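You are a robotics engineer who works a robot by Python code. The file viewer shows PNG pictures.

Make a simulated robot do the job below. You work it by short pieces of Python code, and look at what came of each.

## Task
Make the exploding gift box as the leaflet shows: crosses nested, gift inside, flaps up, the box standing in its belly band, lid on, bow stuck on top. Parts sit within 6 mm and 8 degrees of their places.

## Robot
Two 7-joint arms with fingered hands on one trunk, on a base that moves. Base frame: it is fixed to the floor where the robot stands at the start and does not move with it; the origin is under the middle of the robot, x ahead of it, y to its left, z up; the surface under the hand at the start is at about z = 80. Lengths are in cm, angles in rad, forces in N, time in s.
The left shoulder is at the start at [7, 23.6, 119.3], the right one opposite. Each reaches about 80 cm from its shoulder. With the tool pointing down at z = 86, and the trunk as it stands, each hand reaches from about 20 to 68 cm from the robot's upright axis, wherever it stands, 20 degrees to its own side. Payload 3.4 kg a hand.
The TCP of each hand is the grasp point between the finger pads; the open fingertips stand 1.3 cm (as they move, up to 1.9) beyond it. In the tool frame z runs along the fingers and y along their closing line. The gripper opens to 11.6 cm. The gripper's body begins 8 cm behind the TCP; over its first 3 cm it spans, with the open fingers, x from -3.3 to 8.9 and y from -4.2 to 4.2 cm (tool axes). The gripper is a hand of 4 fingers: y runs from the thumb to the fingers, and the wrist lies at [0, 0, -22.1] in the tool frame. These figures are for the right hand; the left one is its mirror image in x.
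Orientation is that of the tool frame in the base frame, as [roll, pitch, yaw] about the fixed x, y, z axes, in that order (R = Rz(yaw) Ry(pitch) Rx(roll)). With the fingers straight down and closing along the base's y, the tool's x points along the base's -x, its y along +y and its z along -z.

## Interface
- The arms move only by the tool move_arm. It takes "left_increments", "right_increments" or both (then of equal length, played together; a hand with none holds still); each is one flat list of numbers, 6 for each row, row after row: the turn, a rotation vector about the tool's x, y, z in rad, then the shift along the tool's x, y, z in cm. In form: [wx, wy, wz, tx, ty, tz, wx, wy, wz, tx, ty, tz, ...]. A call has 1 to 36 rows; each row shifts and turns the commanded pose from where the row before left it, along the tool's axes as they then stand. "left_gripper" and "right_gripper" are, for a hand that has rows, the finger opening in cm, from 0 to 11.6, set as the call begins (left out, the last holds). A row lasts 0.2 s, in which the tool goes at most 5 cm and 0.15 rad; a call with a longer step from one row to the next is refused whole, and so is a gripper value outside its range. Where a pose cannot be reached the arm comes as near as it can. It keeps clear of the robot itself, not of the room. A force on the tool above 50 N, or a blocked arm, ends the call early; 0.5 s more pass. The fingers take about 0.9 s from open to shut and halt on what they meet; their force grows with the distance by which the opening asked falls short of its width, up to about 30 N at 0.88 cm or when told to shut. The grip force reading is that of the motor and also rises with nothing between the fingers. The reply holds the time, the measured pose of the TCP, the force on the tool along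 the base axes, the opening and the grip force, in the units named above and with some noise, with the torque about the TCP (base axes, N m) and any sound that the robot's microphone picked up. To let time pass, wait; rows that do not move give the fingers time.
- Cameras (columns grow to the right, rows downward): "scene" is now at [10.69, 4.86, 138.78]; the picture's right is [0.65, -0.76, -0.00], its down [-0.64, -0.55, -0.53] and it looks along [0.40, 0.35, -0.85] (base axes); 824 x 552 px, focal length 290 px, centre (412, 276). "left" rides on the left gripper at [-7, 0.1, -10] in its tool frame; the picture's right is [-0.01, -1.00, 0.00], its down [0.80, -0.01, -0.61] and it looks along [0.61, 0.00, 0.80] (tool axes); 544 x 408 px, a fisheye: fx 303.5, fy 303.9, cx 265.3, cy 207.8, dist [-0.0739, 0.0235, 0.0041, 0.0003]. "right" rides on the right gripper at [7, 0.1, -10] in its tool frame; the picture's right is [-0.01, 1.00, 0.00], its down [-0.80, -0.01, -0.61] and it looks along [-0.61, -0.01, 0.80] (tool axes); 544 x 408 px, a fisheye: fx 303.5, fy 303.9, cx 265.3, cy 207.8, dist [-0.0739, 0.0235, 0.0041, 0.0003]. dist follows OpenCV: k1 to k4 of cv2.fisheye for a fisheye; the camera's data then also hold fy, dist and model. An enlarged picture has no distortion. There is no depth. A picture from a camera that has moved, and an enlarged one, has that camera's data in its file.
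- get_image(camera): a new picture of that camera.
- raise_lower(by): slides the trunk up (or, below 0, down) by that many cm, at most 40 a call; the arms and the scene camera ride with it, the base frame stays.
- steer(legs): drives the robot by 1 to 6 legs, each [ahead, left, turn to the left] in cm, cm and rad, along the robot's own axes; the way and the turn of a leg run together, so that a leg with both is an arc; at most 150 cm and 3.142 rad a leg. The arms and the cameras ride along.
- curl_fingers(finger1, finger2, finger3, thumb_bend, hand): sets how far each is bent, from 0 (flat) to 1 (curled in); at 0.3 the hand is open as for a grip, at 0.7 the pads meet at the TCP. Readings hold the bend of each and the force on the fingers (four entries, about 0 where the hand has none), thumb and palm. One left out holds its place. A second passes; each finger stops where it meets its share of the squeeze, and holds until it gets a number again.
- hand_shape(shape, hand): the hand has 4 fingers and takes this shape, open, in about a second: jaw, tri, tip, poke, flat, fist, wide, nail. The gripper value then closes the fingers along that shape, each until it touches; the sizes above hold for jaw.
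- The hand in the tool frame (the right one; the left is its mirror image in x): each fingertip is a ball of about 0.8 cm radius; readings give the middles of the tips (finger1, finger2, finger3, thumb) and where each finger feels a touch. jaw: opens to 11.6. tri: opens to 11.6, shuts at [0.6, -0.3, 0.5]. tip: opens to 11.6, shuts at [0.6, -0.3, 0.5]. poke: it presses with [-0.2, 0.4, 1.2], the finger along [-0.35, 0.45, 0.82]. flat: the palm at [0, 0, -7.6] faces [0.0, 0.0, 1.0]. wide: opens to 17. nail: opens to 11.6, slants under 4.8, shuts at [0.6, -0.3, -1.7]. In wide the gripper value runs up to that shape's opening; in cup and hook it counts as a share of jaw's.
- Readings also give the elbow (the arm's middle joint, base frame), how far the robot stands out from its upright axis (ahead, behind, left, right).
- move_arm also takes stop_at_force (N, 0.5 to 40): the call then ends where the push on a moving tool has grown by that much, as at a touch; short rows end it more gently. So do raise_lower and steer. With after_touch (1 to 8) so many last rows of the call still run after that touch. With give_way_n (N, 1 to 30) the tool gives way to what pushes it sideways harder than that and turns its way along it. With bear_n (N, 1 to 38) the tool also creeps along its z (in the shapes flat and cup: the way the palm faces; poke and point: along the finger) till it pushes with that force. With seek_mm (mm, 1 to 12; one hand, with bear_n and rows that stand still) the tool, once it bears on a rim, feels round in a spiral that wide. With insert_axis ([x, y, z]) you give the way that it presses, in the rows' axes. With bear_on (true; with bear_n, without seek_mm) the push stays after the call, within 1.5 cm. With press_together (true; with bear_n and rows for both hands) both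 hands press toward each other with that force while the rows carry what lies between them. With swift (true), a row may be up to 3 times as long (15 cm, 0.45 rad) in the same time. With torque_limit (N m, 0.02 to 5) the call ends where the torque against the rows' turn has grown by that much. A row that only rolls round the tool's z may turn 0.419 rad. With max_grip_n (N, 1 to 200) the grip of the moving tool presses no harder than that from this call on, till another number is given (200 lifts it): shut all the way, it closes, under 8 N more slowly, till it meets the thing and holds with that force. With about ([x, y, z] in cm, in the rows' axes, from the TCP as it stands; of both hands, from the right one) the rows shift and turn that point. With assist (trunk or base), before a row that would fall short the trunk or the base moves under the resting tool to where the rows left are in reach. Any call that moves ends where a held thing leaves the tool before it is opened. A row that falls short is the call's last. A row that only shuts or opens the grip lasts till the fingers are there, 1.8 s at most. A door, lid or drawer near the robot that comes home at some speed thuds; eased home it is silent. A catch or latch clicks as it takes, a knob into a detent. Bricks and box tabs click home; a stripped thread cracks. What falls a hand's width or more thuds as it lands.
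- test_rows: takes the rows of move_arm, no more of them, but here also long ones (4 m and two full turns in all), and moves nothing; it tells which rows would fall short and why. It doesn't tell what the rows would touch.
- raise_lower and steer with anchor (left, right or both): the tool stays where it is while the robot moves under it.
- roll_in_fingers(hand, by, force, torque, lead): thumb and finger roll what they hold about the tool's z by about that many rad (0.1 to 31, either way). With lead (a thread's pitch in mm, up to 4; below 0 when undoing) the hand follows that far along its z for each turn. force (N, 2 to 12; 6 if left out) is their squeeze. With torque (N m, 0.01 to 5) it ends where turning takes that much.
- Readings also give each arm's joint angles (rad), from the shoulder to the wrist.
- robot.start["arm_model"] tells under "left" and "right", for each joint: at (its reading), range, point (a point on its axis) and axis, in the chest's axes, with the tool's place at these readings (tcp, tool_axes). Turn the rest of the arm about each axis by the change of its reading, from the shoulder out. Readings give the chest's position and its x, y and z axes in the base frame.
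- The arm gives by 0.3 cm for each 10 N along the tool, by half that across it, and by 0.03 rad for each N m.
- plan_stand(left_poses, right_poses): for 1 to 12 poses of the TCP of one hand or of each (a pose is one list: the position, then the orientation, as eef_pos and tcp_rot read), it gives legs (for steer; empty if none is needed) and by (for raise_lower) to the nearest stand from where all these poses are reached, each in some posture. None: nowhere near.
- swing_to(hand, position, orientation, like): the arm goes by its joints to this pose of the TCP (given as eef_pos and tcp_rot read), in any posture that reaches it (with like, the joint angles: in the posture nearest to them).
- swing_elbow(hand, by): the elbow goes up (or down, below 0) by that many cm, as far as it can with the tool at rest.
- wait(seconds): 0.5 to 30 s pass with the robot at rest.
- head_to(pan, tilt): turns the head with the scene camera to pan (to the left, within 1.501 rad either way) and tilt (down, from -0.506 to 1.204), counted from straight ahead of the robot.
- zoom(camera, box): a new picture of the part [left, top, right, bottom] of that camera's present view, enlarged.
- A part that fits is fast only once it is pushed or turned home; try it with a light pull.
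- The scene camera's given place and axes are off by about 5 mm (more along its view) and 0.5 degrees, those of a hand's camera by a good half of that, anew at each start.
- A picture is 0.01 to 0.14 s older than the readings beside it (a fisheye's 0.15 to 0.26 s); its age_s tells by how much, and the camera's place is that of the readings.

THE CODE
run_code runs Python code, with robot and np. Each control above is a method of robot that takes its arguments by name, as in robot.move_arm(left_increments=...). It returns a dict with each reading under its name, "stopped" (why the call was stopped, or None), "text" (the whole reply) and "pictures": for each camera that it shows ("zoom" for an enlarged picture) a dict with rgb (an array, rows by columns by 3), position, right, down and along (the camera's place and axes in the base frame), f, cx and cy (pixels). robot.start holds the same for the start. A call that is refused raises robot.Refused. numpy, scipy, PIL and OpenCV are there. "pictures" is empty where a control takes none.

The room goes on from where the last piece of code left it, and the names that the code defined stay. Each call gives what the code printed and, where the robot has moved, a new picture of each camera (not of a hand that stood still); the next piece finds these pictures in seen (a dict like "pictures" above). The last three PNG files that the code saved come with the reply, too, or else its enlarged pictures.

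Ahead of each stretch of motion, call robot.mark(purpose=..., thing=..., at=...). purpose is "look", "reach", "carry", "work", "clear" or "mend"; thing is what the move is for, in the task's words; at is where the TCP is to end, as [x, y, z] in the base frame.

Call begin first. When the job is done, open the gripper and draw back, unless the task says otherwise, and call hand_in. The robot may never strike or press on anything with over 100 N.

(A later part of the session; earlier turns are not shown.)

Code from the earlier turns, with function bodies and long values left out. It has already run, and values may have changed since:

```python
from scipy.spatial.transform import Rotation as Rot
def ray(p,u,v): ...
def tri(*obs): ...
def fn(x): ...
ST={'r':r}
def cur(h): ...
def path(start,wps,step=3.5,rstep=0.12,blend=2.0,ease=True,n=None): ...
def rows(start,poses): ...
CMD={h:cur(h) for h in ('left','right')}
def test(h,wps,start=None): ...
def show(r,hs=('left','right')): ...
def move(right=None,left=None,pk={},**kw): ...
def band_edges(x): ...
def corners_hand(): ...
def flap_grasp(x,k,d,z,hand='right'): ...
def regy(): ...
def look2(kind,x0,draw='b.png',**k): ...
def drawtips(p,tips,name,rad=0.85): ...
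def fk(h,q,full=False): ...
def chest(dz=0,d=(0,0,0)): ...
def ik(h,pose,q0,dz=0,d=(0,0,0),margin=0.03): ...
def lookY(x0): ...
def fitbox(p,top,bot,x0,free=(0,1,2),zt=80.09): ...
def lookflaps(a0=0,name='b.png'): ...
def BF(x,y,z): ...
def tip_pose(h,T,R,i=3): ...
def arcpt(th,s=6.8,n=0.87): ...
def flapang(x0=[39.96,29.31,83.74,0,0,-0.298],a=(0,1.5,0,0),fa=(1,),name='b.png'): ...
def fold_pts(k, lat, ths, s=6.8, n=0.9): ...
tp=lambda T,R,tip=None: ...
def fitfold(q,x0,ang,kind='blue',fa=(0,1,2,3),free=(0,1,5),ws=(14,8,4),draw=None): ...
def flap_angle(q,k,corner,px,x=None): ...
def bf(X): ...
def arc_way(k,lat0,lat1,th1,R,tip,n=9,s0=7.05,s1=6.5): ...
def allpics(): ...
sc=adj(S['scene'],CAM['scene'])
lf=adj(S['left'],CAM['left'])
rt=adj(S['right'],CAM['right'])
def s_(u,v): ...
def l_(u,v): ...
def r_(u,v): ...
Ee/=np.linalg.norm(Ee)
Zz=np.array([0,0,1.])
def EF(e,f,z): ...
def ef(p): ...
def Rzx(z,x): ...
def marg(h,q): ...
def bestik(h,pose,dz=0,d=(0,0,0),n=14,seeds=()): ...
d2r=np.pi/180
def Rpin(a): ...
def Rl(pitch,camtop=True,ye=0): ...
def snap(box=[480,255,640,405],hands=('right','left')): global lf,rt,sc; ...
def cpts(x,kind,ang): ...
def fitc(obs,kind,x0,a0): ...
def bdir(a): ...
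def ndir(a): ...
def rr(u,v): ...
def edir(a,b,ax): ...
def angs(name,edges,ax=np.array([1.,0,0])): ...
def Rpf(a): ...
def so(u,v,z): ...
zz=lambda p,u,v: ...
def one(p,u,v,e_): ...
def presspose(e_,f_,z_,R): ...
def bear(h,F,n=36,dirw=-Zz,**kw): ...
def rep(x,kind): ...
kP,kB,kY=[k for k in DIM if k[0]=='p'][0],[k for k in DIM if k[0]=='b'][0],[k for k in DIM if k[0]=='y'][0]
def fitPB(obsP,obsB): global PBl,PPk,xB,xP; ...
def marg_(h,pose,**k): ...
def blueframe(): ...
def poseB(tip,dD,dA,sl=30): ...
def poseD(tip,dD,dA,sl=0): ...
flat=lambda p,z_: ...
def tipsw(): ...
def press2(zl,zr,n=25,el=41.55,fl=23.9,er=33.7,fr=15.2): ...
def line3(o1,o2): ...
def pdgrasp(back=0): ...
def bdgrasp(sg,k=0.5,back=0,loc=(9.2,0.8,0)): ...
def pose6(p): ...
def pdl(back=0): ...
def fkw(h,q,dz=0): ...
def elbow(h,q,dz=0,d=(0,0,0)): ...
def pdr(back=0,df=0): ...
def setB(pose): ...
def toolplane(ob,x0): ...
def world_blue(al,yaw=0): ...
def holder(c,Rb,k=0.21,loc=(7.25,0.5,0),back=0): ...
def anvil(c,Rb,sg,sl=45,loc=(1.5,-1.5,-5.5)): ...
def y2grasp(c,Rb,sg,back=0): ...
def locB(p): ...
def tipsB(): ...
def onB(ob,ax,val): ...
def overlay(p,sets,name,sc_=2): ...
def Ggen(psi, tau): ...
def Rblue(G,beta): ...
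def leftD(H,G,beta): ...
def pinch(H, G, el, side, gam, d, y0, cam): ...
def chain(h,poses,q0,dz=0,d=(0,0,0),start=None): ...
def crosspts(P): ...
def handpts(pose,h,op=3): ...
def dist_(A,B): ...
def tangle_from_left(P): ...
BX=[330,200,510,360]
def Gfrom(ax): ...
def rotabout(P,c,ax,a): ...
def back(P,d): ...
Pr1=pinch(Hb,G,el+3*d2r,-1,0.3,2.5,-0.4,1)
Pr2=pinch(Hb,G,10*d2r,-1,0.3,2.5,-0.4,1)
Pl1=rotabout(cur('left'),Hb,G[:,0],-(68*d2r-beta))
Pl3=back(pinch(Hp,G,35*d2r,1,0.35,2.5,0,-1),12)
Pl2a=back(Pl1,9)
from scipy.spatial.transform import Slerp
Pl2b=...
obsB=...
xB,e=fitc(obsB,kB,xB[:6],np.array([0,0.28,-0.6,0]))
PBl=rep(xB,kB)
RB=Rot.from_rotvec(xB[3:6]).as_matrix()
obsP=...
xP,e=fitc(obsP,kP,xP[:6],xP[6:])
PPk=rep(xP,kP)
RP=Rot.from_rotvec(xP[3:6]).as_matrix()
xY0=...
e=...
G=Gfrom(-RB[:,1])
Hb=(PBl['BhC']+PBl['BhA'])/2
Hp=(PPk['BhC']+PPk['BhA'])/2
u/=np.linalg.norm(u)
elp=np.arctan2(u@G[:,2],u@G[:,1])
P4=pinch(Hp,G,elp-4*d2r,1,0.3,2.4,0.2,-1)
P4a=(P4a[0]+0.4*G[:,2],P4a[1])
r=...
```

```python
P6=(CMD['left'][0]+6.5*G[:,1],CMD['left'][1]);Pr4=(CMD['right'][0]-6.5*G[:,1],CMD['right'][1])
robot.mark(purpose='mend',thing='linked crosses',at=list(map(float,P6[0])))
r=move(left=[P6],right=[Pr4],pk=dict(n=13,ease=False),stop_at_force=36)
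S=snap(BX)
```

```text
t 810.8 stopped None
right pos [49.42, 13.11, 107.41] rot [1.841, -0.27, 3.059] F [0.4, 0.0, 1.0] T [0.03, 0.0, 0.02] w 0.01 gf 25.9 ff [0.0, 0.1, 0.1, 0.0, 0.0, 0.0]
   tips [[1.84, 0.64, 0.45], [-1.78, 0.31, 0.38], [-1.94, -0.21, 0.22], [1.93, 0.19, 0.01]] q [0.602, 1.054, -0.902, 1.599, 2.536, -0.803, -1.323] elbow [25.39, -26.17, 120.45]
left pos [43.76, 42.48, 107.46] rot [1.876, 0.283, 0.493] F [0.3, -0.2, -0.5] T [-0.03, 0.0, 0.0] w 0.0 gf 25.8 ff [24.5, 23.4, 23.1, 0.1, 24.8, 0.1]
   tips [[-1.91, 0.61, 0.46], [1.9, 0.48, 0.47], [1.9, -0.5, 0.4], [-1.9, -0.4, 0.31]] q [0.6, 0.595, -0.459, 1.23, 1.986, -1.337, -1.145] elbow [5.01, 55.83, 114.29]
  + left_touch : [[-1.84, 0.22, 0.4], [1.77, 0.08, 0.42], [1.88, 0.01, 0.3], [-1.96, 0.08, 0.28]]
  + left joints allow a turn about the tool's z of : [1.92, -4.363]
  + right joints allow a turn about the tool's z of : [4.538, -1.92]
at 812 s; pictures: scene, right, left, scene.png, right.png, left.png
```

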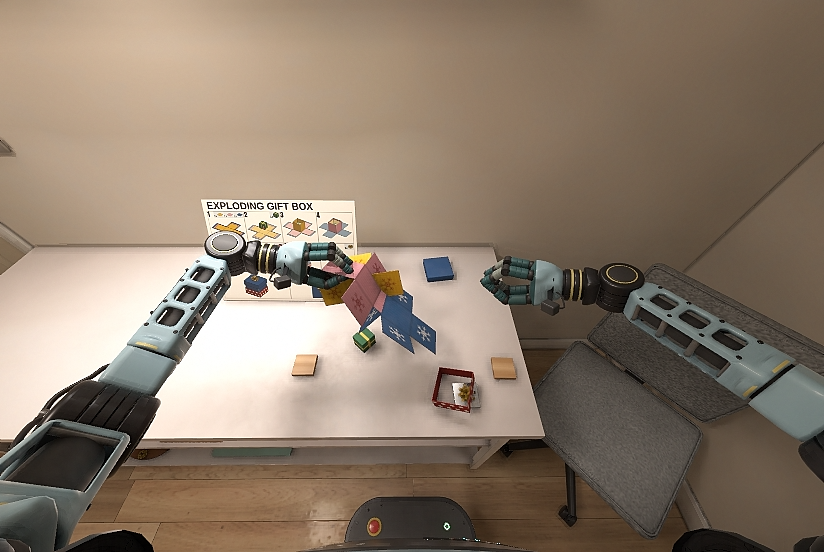

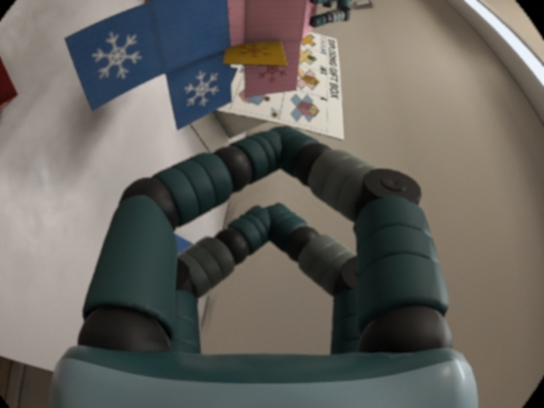

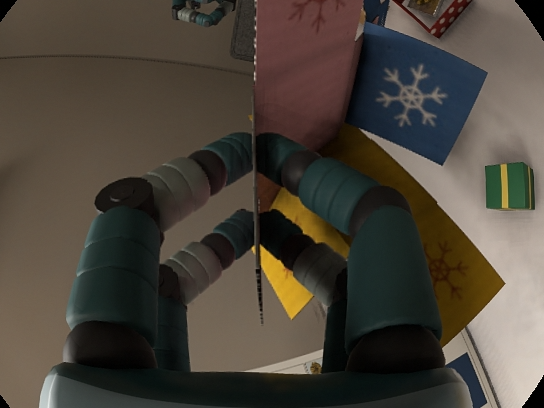

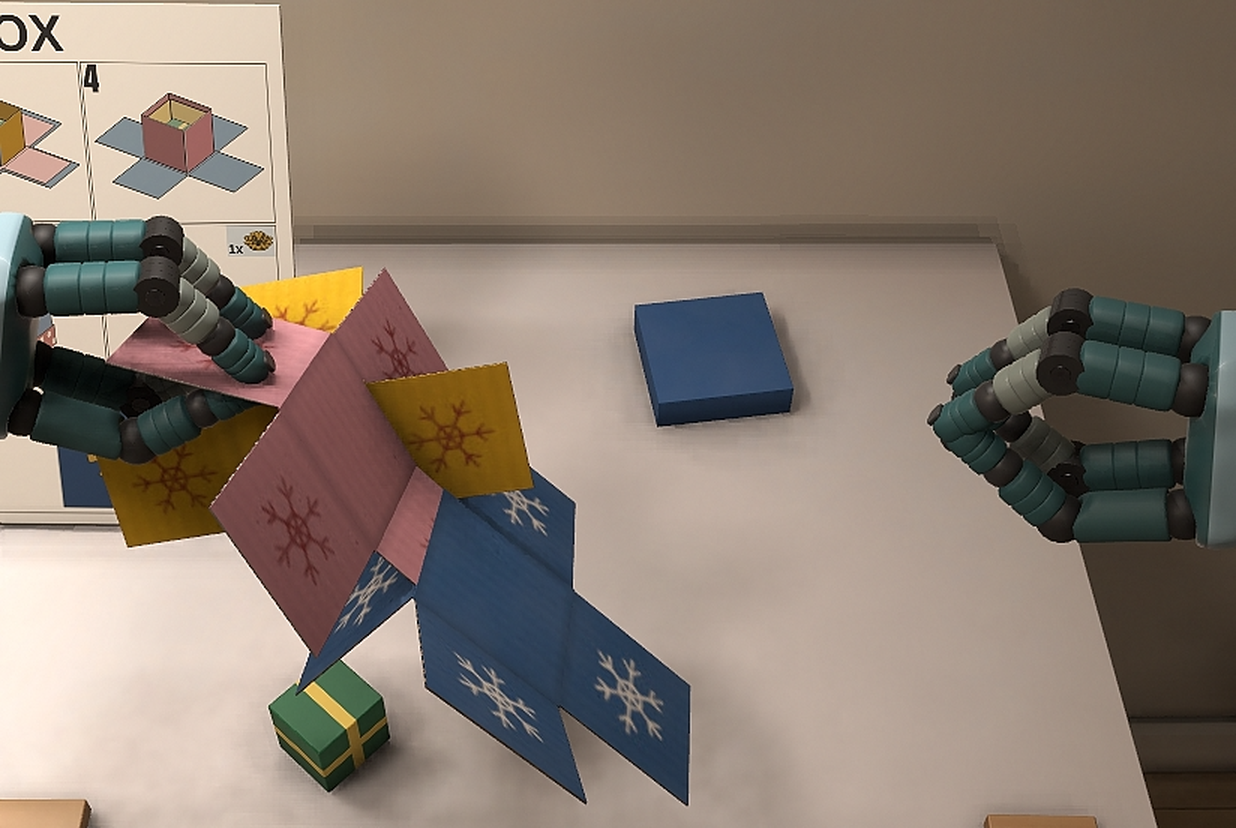

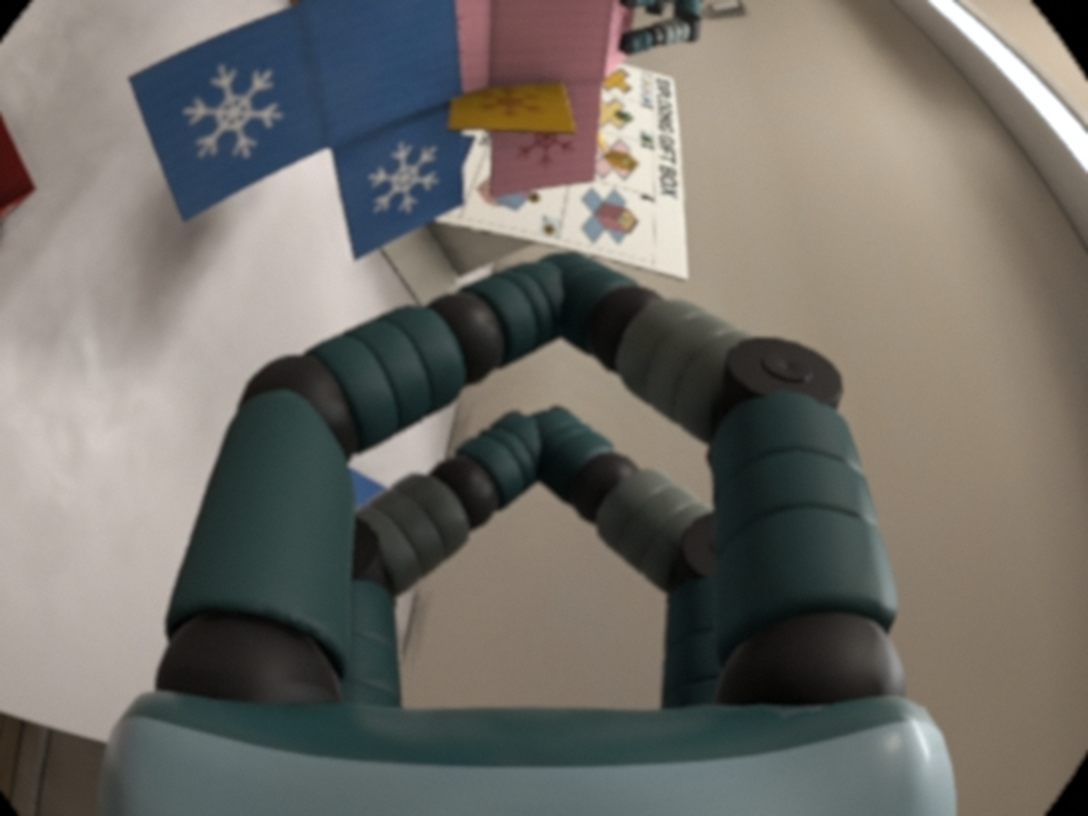

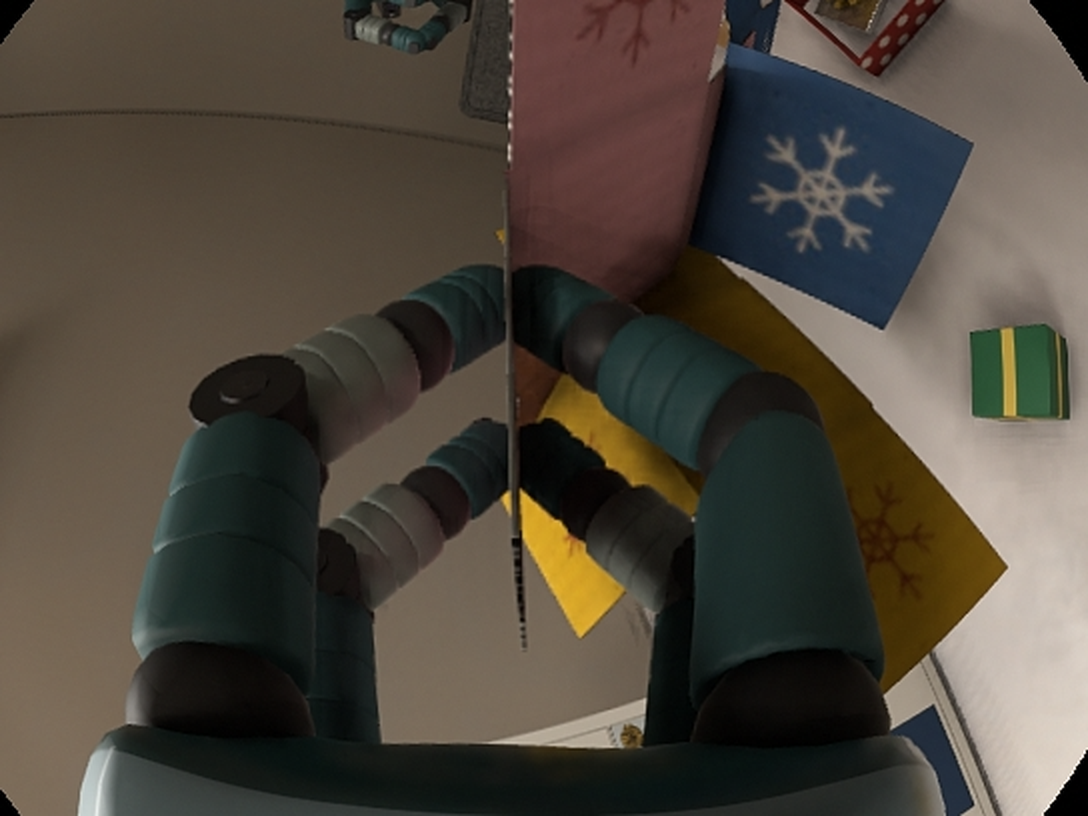

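```python
print(ST['r']['text'][:600])
Rg=Rblue(G,-140*d2r)
obsB={'BtA':[s_(688,805),r_(131,77)],'BtC':[s_(690,687),r_(184,219)],'BhC':[s_(574,591),r_(329,148)],'BhA':[s_(561,707)],'AtB':[s_(586,803)],'AtD':[s_(426,687)],'CtB':[s_(576,502),r_(354,258)],'DtA':[s_(298,692),l_(973,144)],'DtC':[l_(884,329)],'DhA':[s_(414,596)]}
X1=tri(*obsB['BhC'])[0];X2=tri(*obsB['DtA'])[0];print(ef(X1),ef(X2),ef(tri(*obsB['BtA'])[0]),ef(tri(*obsB['BtC'])[0]))
Xd=G[:,1]*0.7+G[:,2]*0.7;Rg=np.c_[Xd,-G[:,0],np.cross(Xd,-G[:,0])]
xB,e=fitc(obsB,kB,np.r_[X1+4*Rg[:,0]+4*Rg[:,1],Rot.from_matrix(Rg).as_rotvec()],np.array([-1.5,0.3,0,0]));print(np.abs(e).max(1));PBl=rep(xB,kB)
RB=Rot.from_rotvec(xB[3:6]).as_matrix()
obsP={'BtA':[s_(105,362),l_(515,538)],'BtC':[l_(524,651)],'BhA':[s_(278,406)],'BhC':[s_(331,334)],'AtB':[s_(209,507)],'AtD':[s_(318,656)],'CtB':[s_(385,268),r_(595,180)],'CtD':[r_(490,196)],'DhA':[s_(375,551)],'DhC':[s_(416,466)]}
xP0=xP.copy();xP0[:3]=tri(*obsP['CtB'])[0]-10*G[:,0]-3*G[:,2];Rg=Rblue(G,120*d2r);xP0[3:6]=Rot.from_matrix(Rg).as_rotvec()
xP,e=fitc(obsP,kP,xP0[:6],np.array([-0.3,0,1.0,0]));print(np.abs(e).max(1));PPk=rep(xP,kP);RP=Rot.from_rotvec(xP[3:6]).as_matrix()
print({k:(RB.T@(PPk[k]-xB[:3])).round(2).tolist() for k in ('DhA','DhC','BhA','BhC')})
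for nm,ob in {'Y2tipB':[s_(507,363),r_(575,132)],'Y2tipD':[s_(533,488),r_(448,128)],'YAtipD':[s_(128,547),l_(1007,567)],'YBfar':[s_(362,267),l_(500,490)]}.items():
    X,e=tri(*ob);print(nm,(RP.T@(X-xP[:3])).round(2),e)
print('left in P',RP.T@(cur('left')[0]-xP[:3]))
overlay(sc,[(PBl,'cyan'),(PPk,'magenta')],'a.png')
```

```text
clock: 810.8
left_eef_pos: [43.76, 42.48, 107.46]
left_tcp_rot: [1.876, 0.283, 0.493]
left_force: [0.3, -0.2, -0.5]
left_torque: [-0.03, 0.0, 0.0]
left_grip_width: 0.0
left_gripper_force: 25.8
left_shape: jaw
left_bend: [0.71, 0.71, 0.72, 0.72]
left_finger forces: [24.5, 23.4, 23.1, 0.1, 24.8, 0.1]
left_fingertips: [[-1.91, 0.61, 0.46], [1.9, 0.48, 0.47], [1.9, -0.5, 0.4], [-1.9, -0.4, 0.31]]
left_touch: [[-1.84, 0.22, 0.4], [1.77, 0.08, 0.42], [1.88, 0.01, 0.3], [-1.96, 0.08, 0.28]]
left_joint angles: [0.6, 0.595, -0.459, 1.23, 1.986, -1.337, -1.145]
left_elbow: [5.01, 55.83, 114.29]
right_ee
[52.13 12.48 94.16] [45.7  24.38 96.43] [42.5   7.69 91.71] [49.8   6.91 89.14]
[0.02 0.06 0.02 0.08 0.04 0.1  0.15 0.05 0.07 0.03 0.03 0.08 0.1  0.15 0.11]
blue c [49.54 15.72 98.  ] n [ 0.17 -0.68  0.71] D [0.29 0.73 0.62] ang DABC [-89.  18.  -1.  -5.]
   {'DhC': [54.3, 18.2, 99.2], 'DhA': [47.0, 19.0, 101.7], 'BhC': [52.0, 12.4, 94.3], 'BhA': [44.7, 13.2, 96.8], 'DtC': [53.0, 23.6, 93.7], 'DtA': [45.7, 24.4, 96.2], 'CtD': [61.6, 17.8, 96.1], 'CtB': [59.4, 12.2, 91.3]}
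[0.03 0.01 0.01 0.05 0.02 0.04 0.04 0.04 0.09 0.06 0.02 0.03]
pink c [ 53.07  21.77 104.38] n [-0.05  0.86 -0.5 ] D [-0.41 -0.47 -0.78] ang DABC [-17.   2.  49.  -4.]
   {'DhC': [54.8, 19.5, 100.3], 'DhA': [48.4, 20.6, 102.9], 'BhC': [57.7, 22.9, 105.9], 'BhA': [51.3, 24.1, 108.5], 'DtC': [52.2, 14.4, 96.0], 'DtA': [45.8, 15.6, 98.6], 'CtD': [61.4, 17.9, 97.9], 'CtB': [64.2, 21.2, 103.4]}
{'DhA': [6.29, 3.11, -0.09], 'DhC': [5.67, -3.85, -0.04], 'BhA': [13.12, 2.51, 2.1], 'BhC': [12.5, -4.45, 2.14]}
Y2tipB [ 1.13 -4.2  -6.04] [0.01, 0.01]
Y2tipD [ 6.97 -4.1  -4.04] [0.02, 0.02]
YAtipD [ 0.81 -1.44 13.62] [0.02, 0.02]
YBfar [-4.33 -9.14 -0.28] [0.05, 0.05]
left in P [-5.33  0.08  2.22]
at 812 s; pictures: a.png
```

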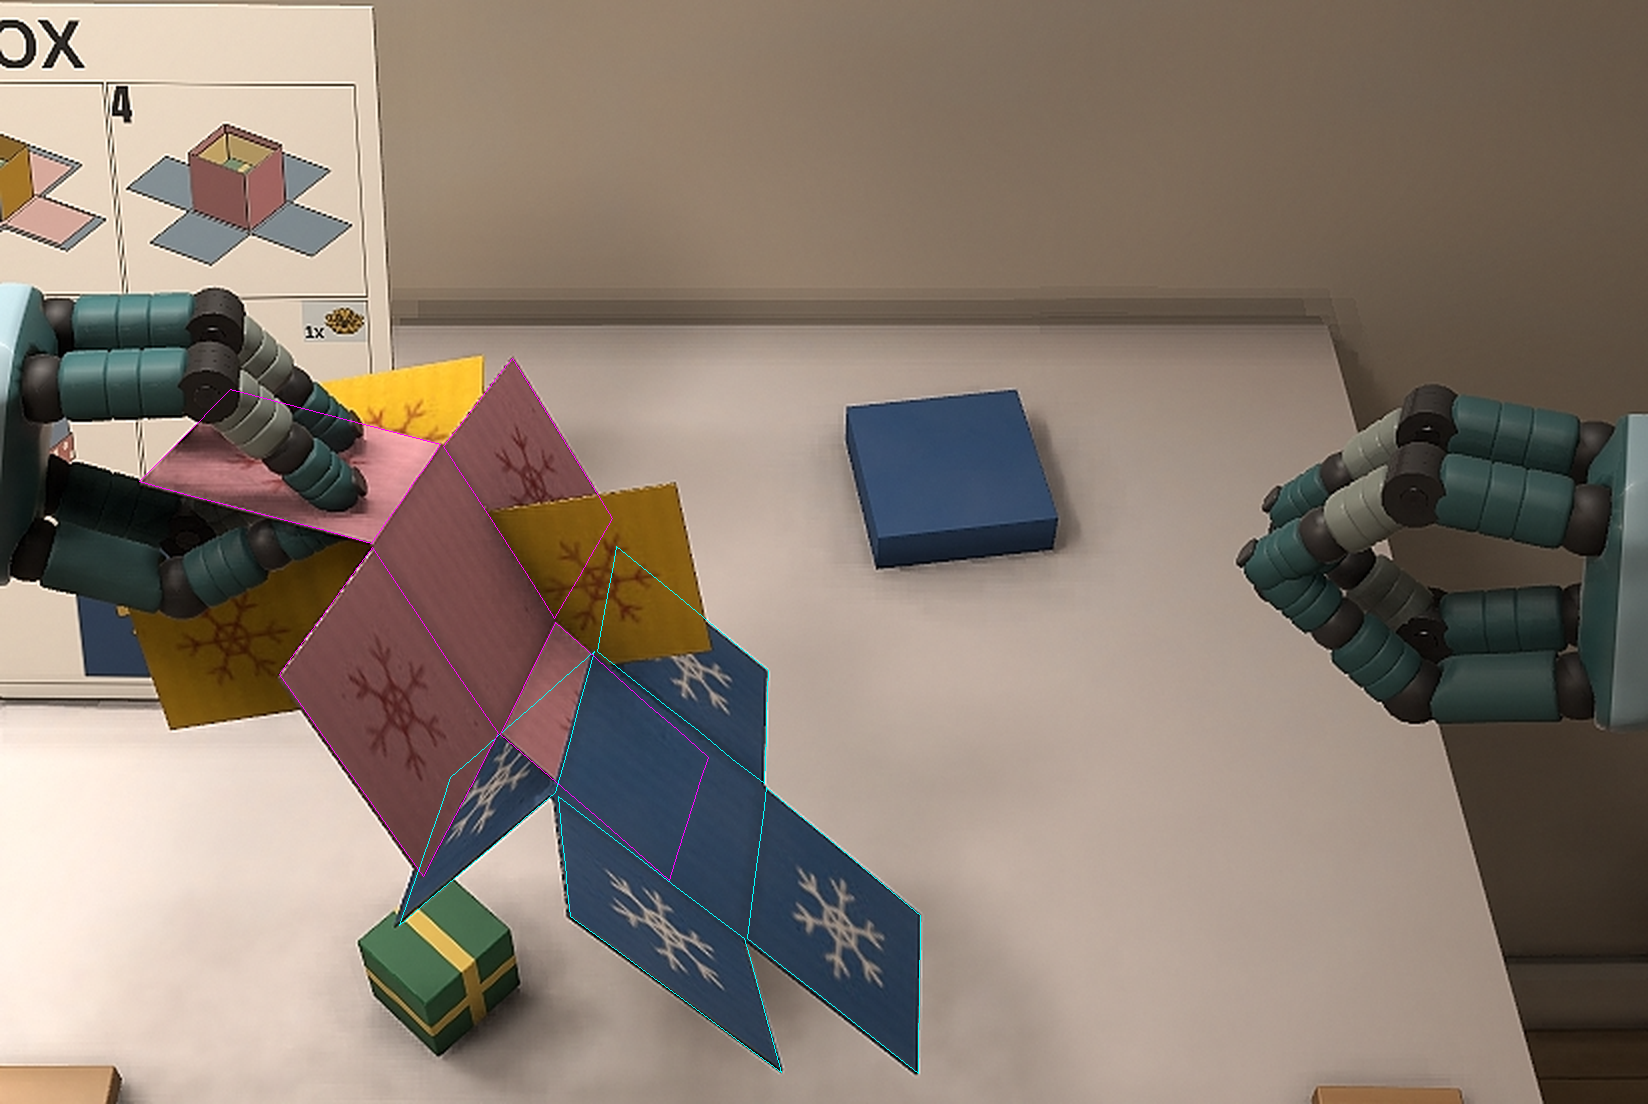

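```python
G2=Gfrom(-RB[:,1]);up=6*Zz
Hb=(PBl['BhC']+PBl['BhA'])/2+up;Hp=(PPk['BhC']+PPk['BhA'])/2+up
u=(PBl['BtC']+PBl['BtA'])/2+up-Hb;u/=np.linalg.norm(u);el=np.arctan2(u@G2[:,2],-u@G2[:,1]);print(el/d2r,ef(G2[:,0]),ef(G[:,0]))
Pl7=(CMD['left'][0]+up,CMD['left'][1])
Pr5=pinch(Hb,G2,el+6*d2r,-1,0.65,2.9,0,1);Pr5a=back(Pr5,9)
Tw=(np.r_[crosspts(PBl),crosspts(PPk)]+up,np.zeros(128))
pr=path(cur('right'),[Pr5a,Pr5],step=3.5,blend=1.0);print(len(pr),[(round(dist_(Tw,handpts(a,'right',3.5)),1),round(float((handpts(a,'right')[0][:,2]-handpts(a,'right')[1]).min()),0)) for a in pr])
qL=ST['r']['left_joint angles'];qR=ST['r']['right_joint angles']
dn=-4*Zz
Pl8=rotabout(Pl7,Hp,G[:,0],-10*d2r);Pl8=(Pl8[0]+dn,Pl8[1])
Hb2=Hp+dn-17.0*G[:,1]
Pr6=pinch(Hb2,G,0,-1,0.65,2.9,0,1)
print(*chain('right',[Pr5a,Pr5,Pr6,(Pr6[0]-9*G[:,1],Pr6[1])],qR,start=cur('right')),sep='\n')
print(*chain('left',[Pl7,Pl8],qL,start=cur('left')),sep='\n');print(ef(Pl8[1][:,2]),ef(Pl7[1][:,2]),ef(Pr6[0]),ef(Pl8[0]))
```

```text
-42.57291502420746 [ 0.94 -0.1  -0.32] [ 0.93 -0.13 -0.36]
12 [(11.8, 102.0), (9.7, 100.0), (7.8, 99.0), (5.8, 97.0), (3.8, 95.0), (2.1, 93.0), (1.3, 90.0), (2.1, 88.0), (1.4, 88.0), (1.4, 89.0), (1.2, 89.0), (0.7, 89.0)]
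(0.3, 0.0, [-0.45, 0.11, -0.21, 1.63, 2.56, -0.77, -1.92])
(0.35, 0.0, [-0.22, 0.02, -0.3, 1.53, 2.51, -0.62, -1.89])
(0.3, 0.0, [0.8, 1.09, -1.3, 2.01, 2.56, 0.1, -1.18])
(0.3, 0.0, [0.19, 1.21, -0.62, 1.99, 2.56, -0.21, -1.25])
(0.66, 0.0, [0.66, 0.64, -0.44, 1.33, 2.0, -1.35, -1.0])
(0.7, 0.0, [0.52, 0.56, -0.37, 1.23, 2.09, -1.31, -1.16])
[ 0.13 -0.98 -0.13] [ 0.08 -0.95 -0.29] [ 51.7    3.78 109.19] [ 54.88  26.27 109.  ]
at 812 s; pictures: none, as the robot has not moved
```

```python
up=8*Zz+2*Ee
Hb=(PBl['BhC']+PBl['BhA'])/2+up;Hp=(PPk['BhC']+PPk['BhA'])/2+up
Pl7=(CMD['left'][0]+up,CMD['left'][1])
Pr5=pinch(Hb,G2,el,-1,0.55,2.9,0,1);Pr5=(Pr5[0],pinch(Hb,G2,el+12*d2r,-1,0.55,2.9,0,1)[1])
zf=pinch(Hb,G2,el,-1,0.55,2.9,0,1)[1][:,2];Pr5a=(Pr5[0]-9*zf+0.3*G2[:,2],Pr5[1])
Tw=(np.r_[crosspts(PBl),crosspts(PPk)]+up,np.zeros(128))
pr=path(cur('right'),[Pr5a,Pr5],step=3.5,blend=1.0);print(len(pr),[(round(dist_(Tw,handpts(a,'right',4)),1),round(float((handpts(a,'right')[0][:,2]-handpts(a,'right')[1]).min()),0)) for a in pr])
dn=-6*Zz-2*Ee
Pl8=rotabout(Pl7,Hp,G[:,0],-10*d2r);Pl8=(Pl8[0]+dn,Pl8[1])
Hb2=Hp+dn-17.0*G[:,1];Pr6=pinch(Hb2,G,0,-1,0.55,2.9,0,1)
print(*chain('right',[Pr5a,Pr5,Pr6],qR,start=cur('right')),sep='\n')
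CMD['right']=cur('right');test('right',[Pr5a,Pr5,Pr6,(Pr6[0]-9*G[:,1],Pr6[1])]);test('left',[Pl7,Pl8])
```

```text
11 [(10.1, 102.0), (8.0, 100.0), (5.9, 99.0), (3.8, 97.0), (2.1, 95.0), (1.5, 92.0), (2.6, 89.0), (2.1, 89.0), (1.9, 90.0), (1.7, 91.0), (0.9, 92.0)]
(0.3, 0.0, [-0.31, 0.24, -0.28, 1.6, 2.56, -0.75, -1.87])
(0.35, 0.0, [-0.09, 0.16, -0.38, 1.52, 2.51, -0.59, -1.8])
(0.42, 0.0, [0.62, 1.04, -1.07, 1.93, 2.44, -0.11, -1.12])
every row is in reach
right fingertips at the last pose, as now bent (base frame): [[48.3, 12.6, 110.3], [51.5, 11.1, 108.9], [51.2, 10.9, 108.4], [47.9, 12.1, 109.9]]
every row is in reach
left fingertips at the last pose, as now bent (base frame): [[42.3, 41.4, 110.0], [45.5, 43.1, 108.7], [45.1, 43.1, 107.7], [41.9, 41.4, 109.1]]
at 816 s; pictures: scene
```

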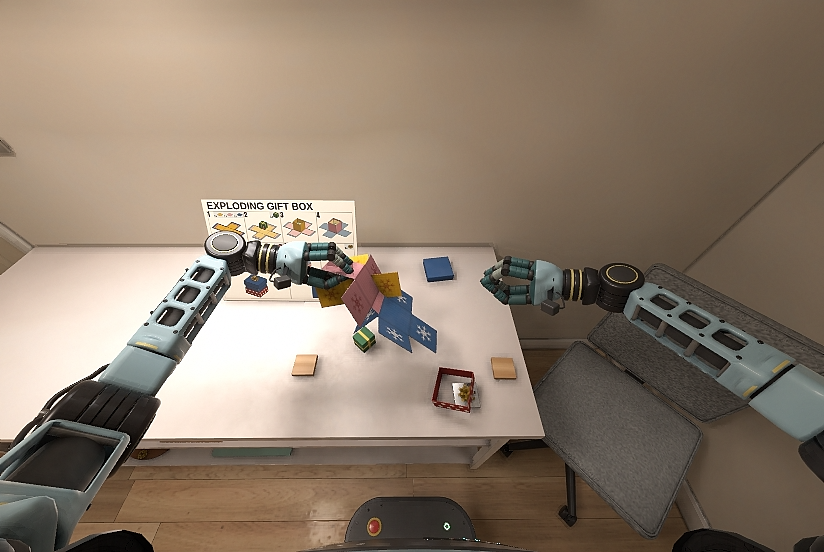

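```python
robot.mark(purpose='mend',thing='blue cross flap',at=list(map(float,Pr5[0])))
pa=path(CMD['right'],[Pr5a,Pr5],step=3.5,blend=1.0);n=len(pa)
pb=path(CMD['left'],[Pl7],n=5);pb=pb+[pb[-1]]*(n-5)
r=robot.move_arm(right_increments=rows(CMD['right'],pa),left_increments=rows(CMD['left'],pb),right_gripper=4.2);ST['r']=r;CMD['right']=pa[-1];CMD['left']=pb[-1];show(r,('right',))
r=robot.move_arm(right_increments=[0.]*6,right_gripper=0,max_grip_n=28);ST['r']=r;print(r['right_grip_width'],r['right_finger forces'],r['right_force'],r.get('right_touch'))
if min(r['right_finger forces'][:3])>3:
    robot.mark(purpose='mend',thing='linked crosses',at=list(map(float,Pr6[0])))
    Pr5b=(0.5*(Pr5[0]+Pr6[0])-0.9*G[:,1]-0.3*G[:,2],Slerp([0,1],Rot.from_matrix([Pr5[1],Pr6[1]]))(0.5).as_matrix())
    r=move(right=[Pr6],left=[Pl8],pk=dict(step=2,rstep=0.1))
    r=bear('right',24,n=30,dirw=-G[:,1])
S=snap(BX)
```

```text
t 820.4 stopped None
right pos [43.62, 26.24, 101.48] rot [1.285, -0.552, 2.801] F [-0.6, 0.2, -0.3] T [-0.01, 0.04, 0.03] w 4.17 gf 0.0 ff [0.0, 0.0, 0.1, 0.0, 0.1, 0.1]
   tips [[1.84, 2.85, 0.47], [-1.86, 2.97, 0.37], [-1.82, -2.93, 0.55], [1.92, -2.84, 0.54]] q [-0.11, 0.12, -0.328, 1.525, 2.41, -0.621, -1.747] elbow [9.15, -10.04, 104.65]
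  + left_touch : [[-1.92, 0.24, 0.42], [1.75, 0.09, 0.38], [1.87, -0.01, 0.31], [-1.93, 0.02, 0.26]]
  + left joints allow a turn about the tool's z of : [1.92, -4.189]
  + right joints allow a turn about the tool's z of : [4.887, -1.396]
0.02 [24.7, 23.4, 22.6, 0.0, 24.8, 0.0] [0.8, 1.2, 0.8] [[1.88, 0.41, 0.43], [-1.8, 0.28, 0.29], [-1.9, 0.27, 0.25], [1.9, 0.26, 0.29]]
t 825.1 stopped None
right pos [47.8, 20.49, 109.09] rot [1.76, -0.31, 2.752] F [-1.2, 7.8, -0.3] T [-0.03, 0.01, 0.12] w 0.02 gf 27.9 ff [26.2, 23.0, 22.7, 0.0, 26.8, 0.0]
   tips [[1.89, 0.85, 0.27], [-1.87, 0.84, 0.27], [-1.85, -0.26, 0.31], [1.9, -0.15, 0.39]] q [0.492, 1.005, -0.923, 1.936, 2.187, -0.162, -0.915] elbow [24.27, -25.53, 118.09]
left pos [43.67, 42.19, 108.88] rot [1.71, 0.338, 0.499] F [2.0, -7.4, 0.1] T [0.0, -0.02, -0.04] w 0.0 gf 26.5 ff [24.3, 23.5, 23.3, 0.1, 24.1, 0.0]
   tips [[-1.91, 0.61, 0.46], [1.9, 0.48, 0.47], [1.88, -0.54, 0.23], [-1.9, -0.4, 0.31]] q [0.515, 0.569, -0.382, 1.257, 2.091, -1.295, -1.15] elbow [4.04, 55.03, 112.96]
  + left_touch : [[-1.88, 0.2, 0.48], [1.83, 0.07, 0.39], [1.88, 0.0, 0.26], [-1.94, 0.14, 0.3]]
  + right_touch : [[1.85, 0.48, 0.29], [-1.79, 0.36, 0.33], [-1.95, 0.19, 0.33], [1.88, 0.28, 0.27]]
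  + left joints allow a turn about the tool's z of : [1.92, -4.363]
  + right joints allow a turn about the tool's z of : [4.363, -2.443]
t 831.5 None ef [ 51.4    1.78 109.02] F [-3.74, 17.71, -0.42] ff [22.7, 22.5, 22.2, 0.0, 23.1, 0.1] otherF [3.83, -17.8, 0.36]
at 832 s; pictures: scene, right, left, scene.png, right.png, left.png
```

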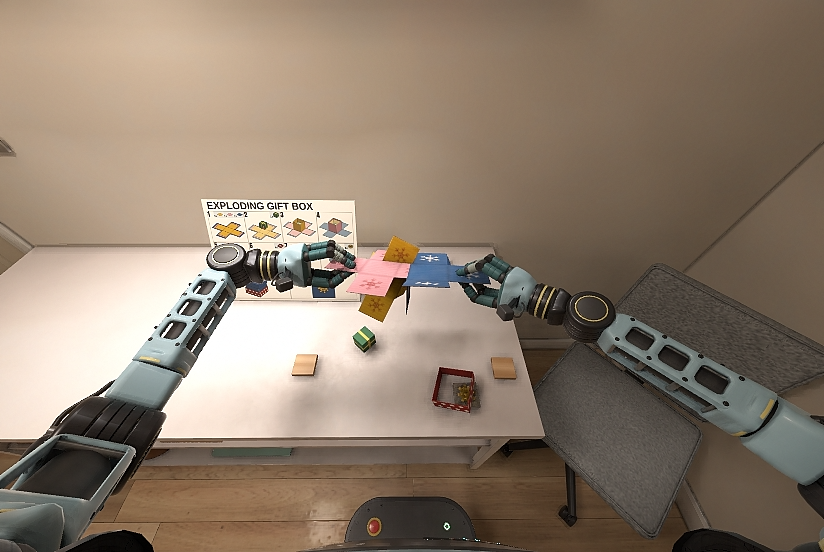

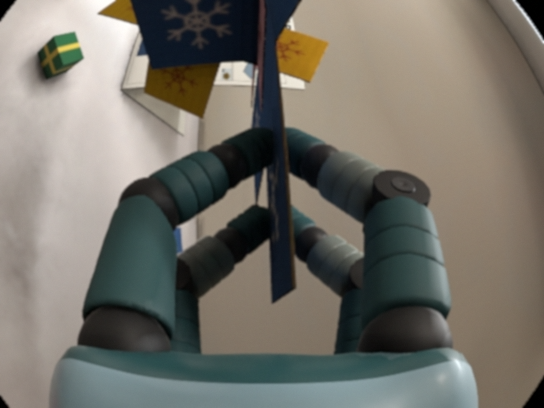

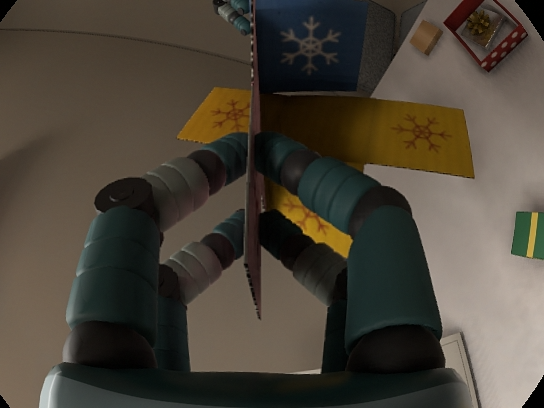

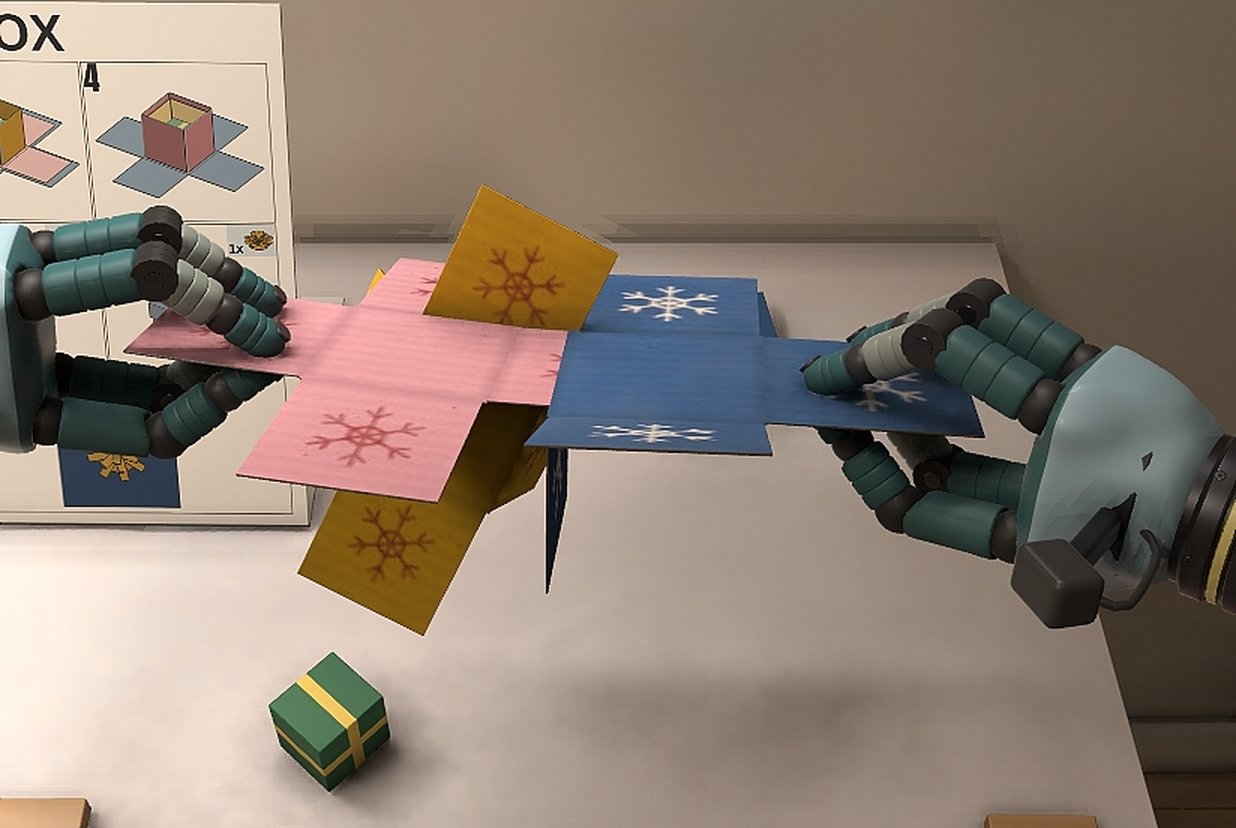

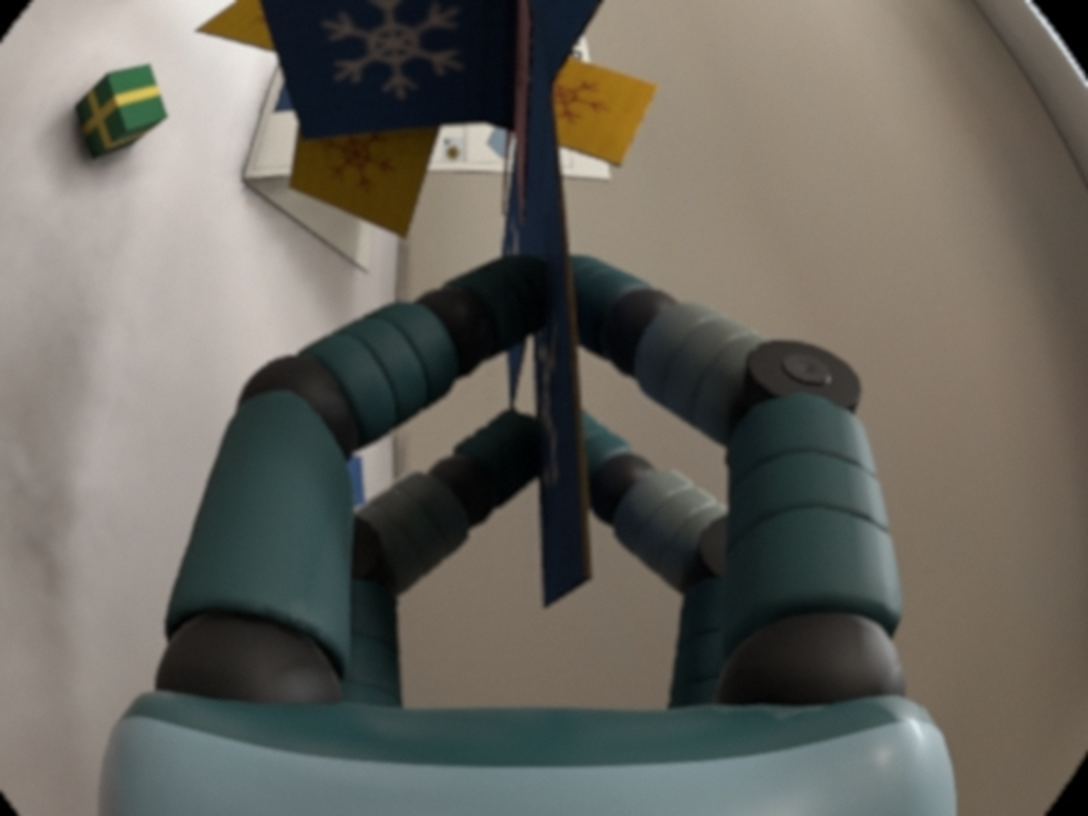

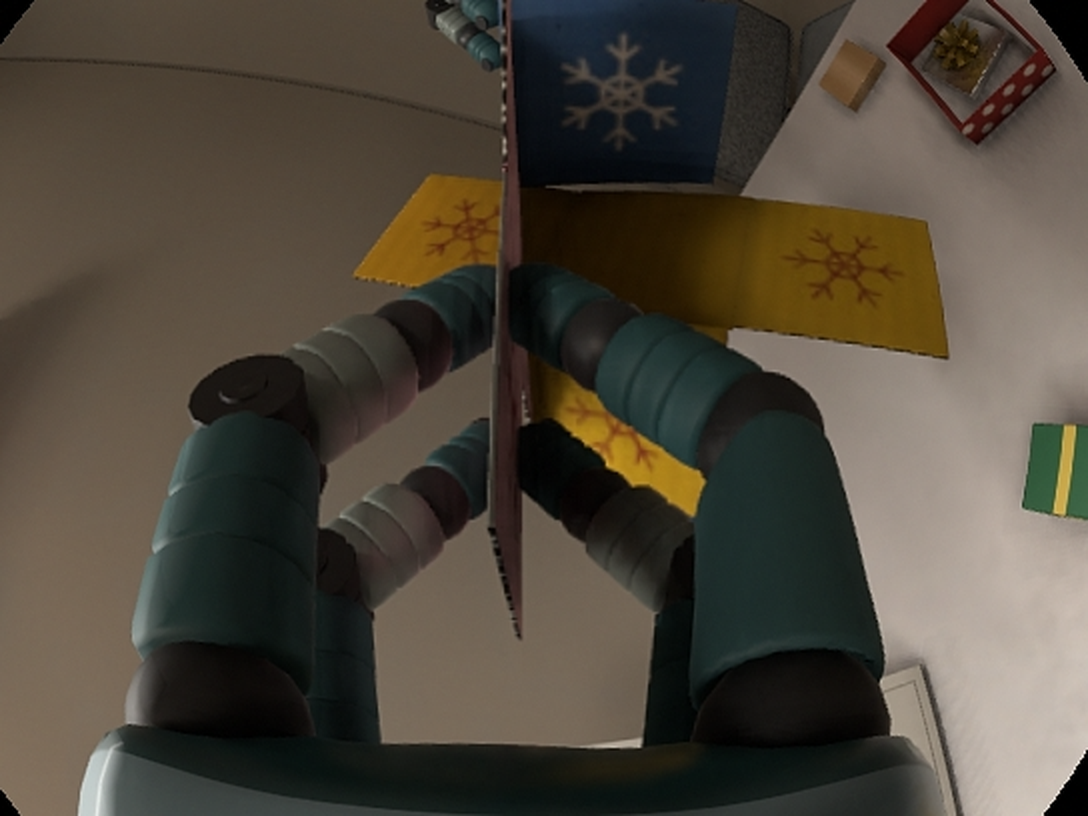

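```python
print(ST['r']['right_force'],ST['r']['left_force'])
def tipl(h,uv):
    p=rt if h=='right' else lf;o,d=ray(p,(uv[0]+.5)/2-.5,(uv[1]+.5)/2-.5);P=cur(h);return P[1].T@(o-P[0]),P[1].T@d
p0=ef(cur('right')[0])
r=bear('right',28,n=36,dirw=-G[:,1]);print(r['right_force'],r['left_force'],ef(cur('right')[0])-p0)
S=snap(BX)
```

```text
[-4.0, 21.9, -0.5] [3.7, -22.5, -0.4]
t 843.4 None ef [ 51.02  -0.08 109.13] F [-5.27, 23.94, -0.45] ff [21.9, 22.3, 21.9, 0.1, 22.3, 0.0] otherF [5.38, -24.04, 0.33]
[-5.5, 25.1, -0.8] [6.5, -25.3, 0.7] [-0.38 -1.86  0.11]
at 844 s; pictures: scene, right, scene.png, right.png, left.png
```

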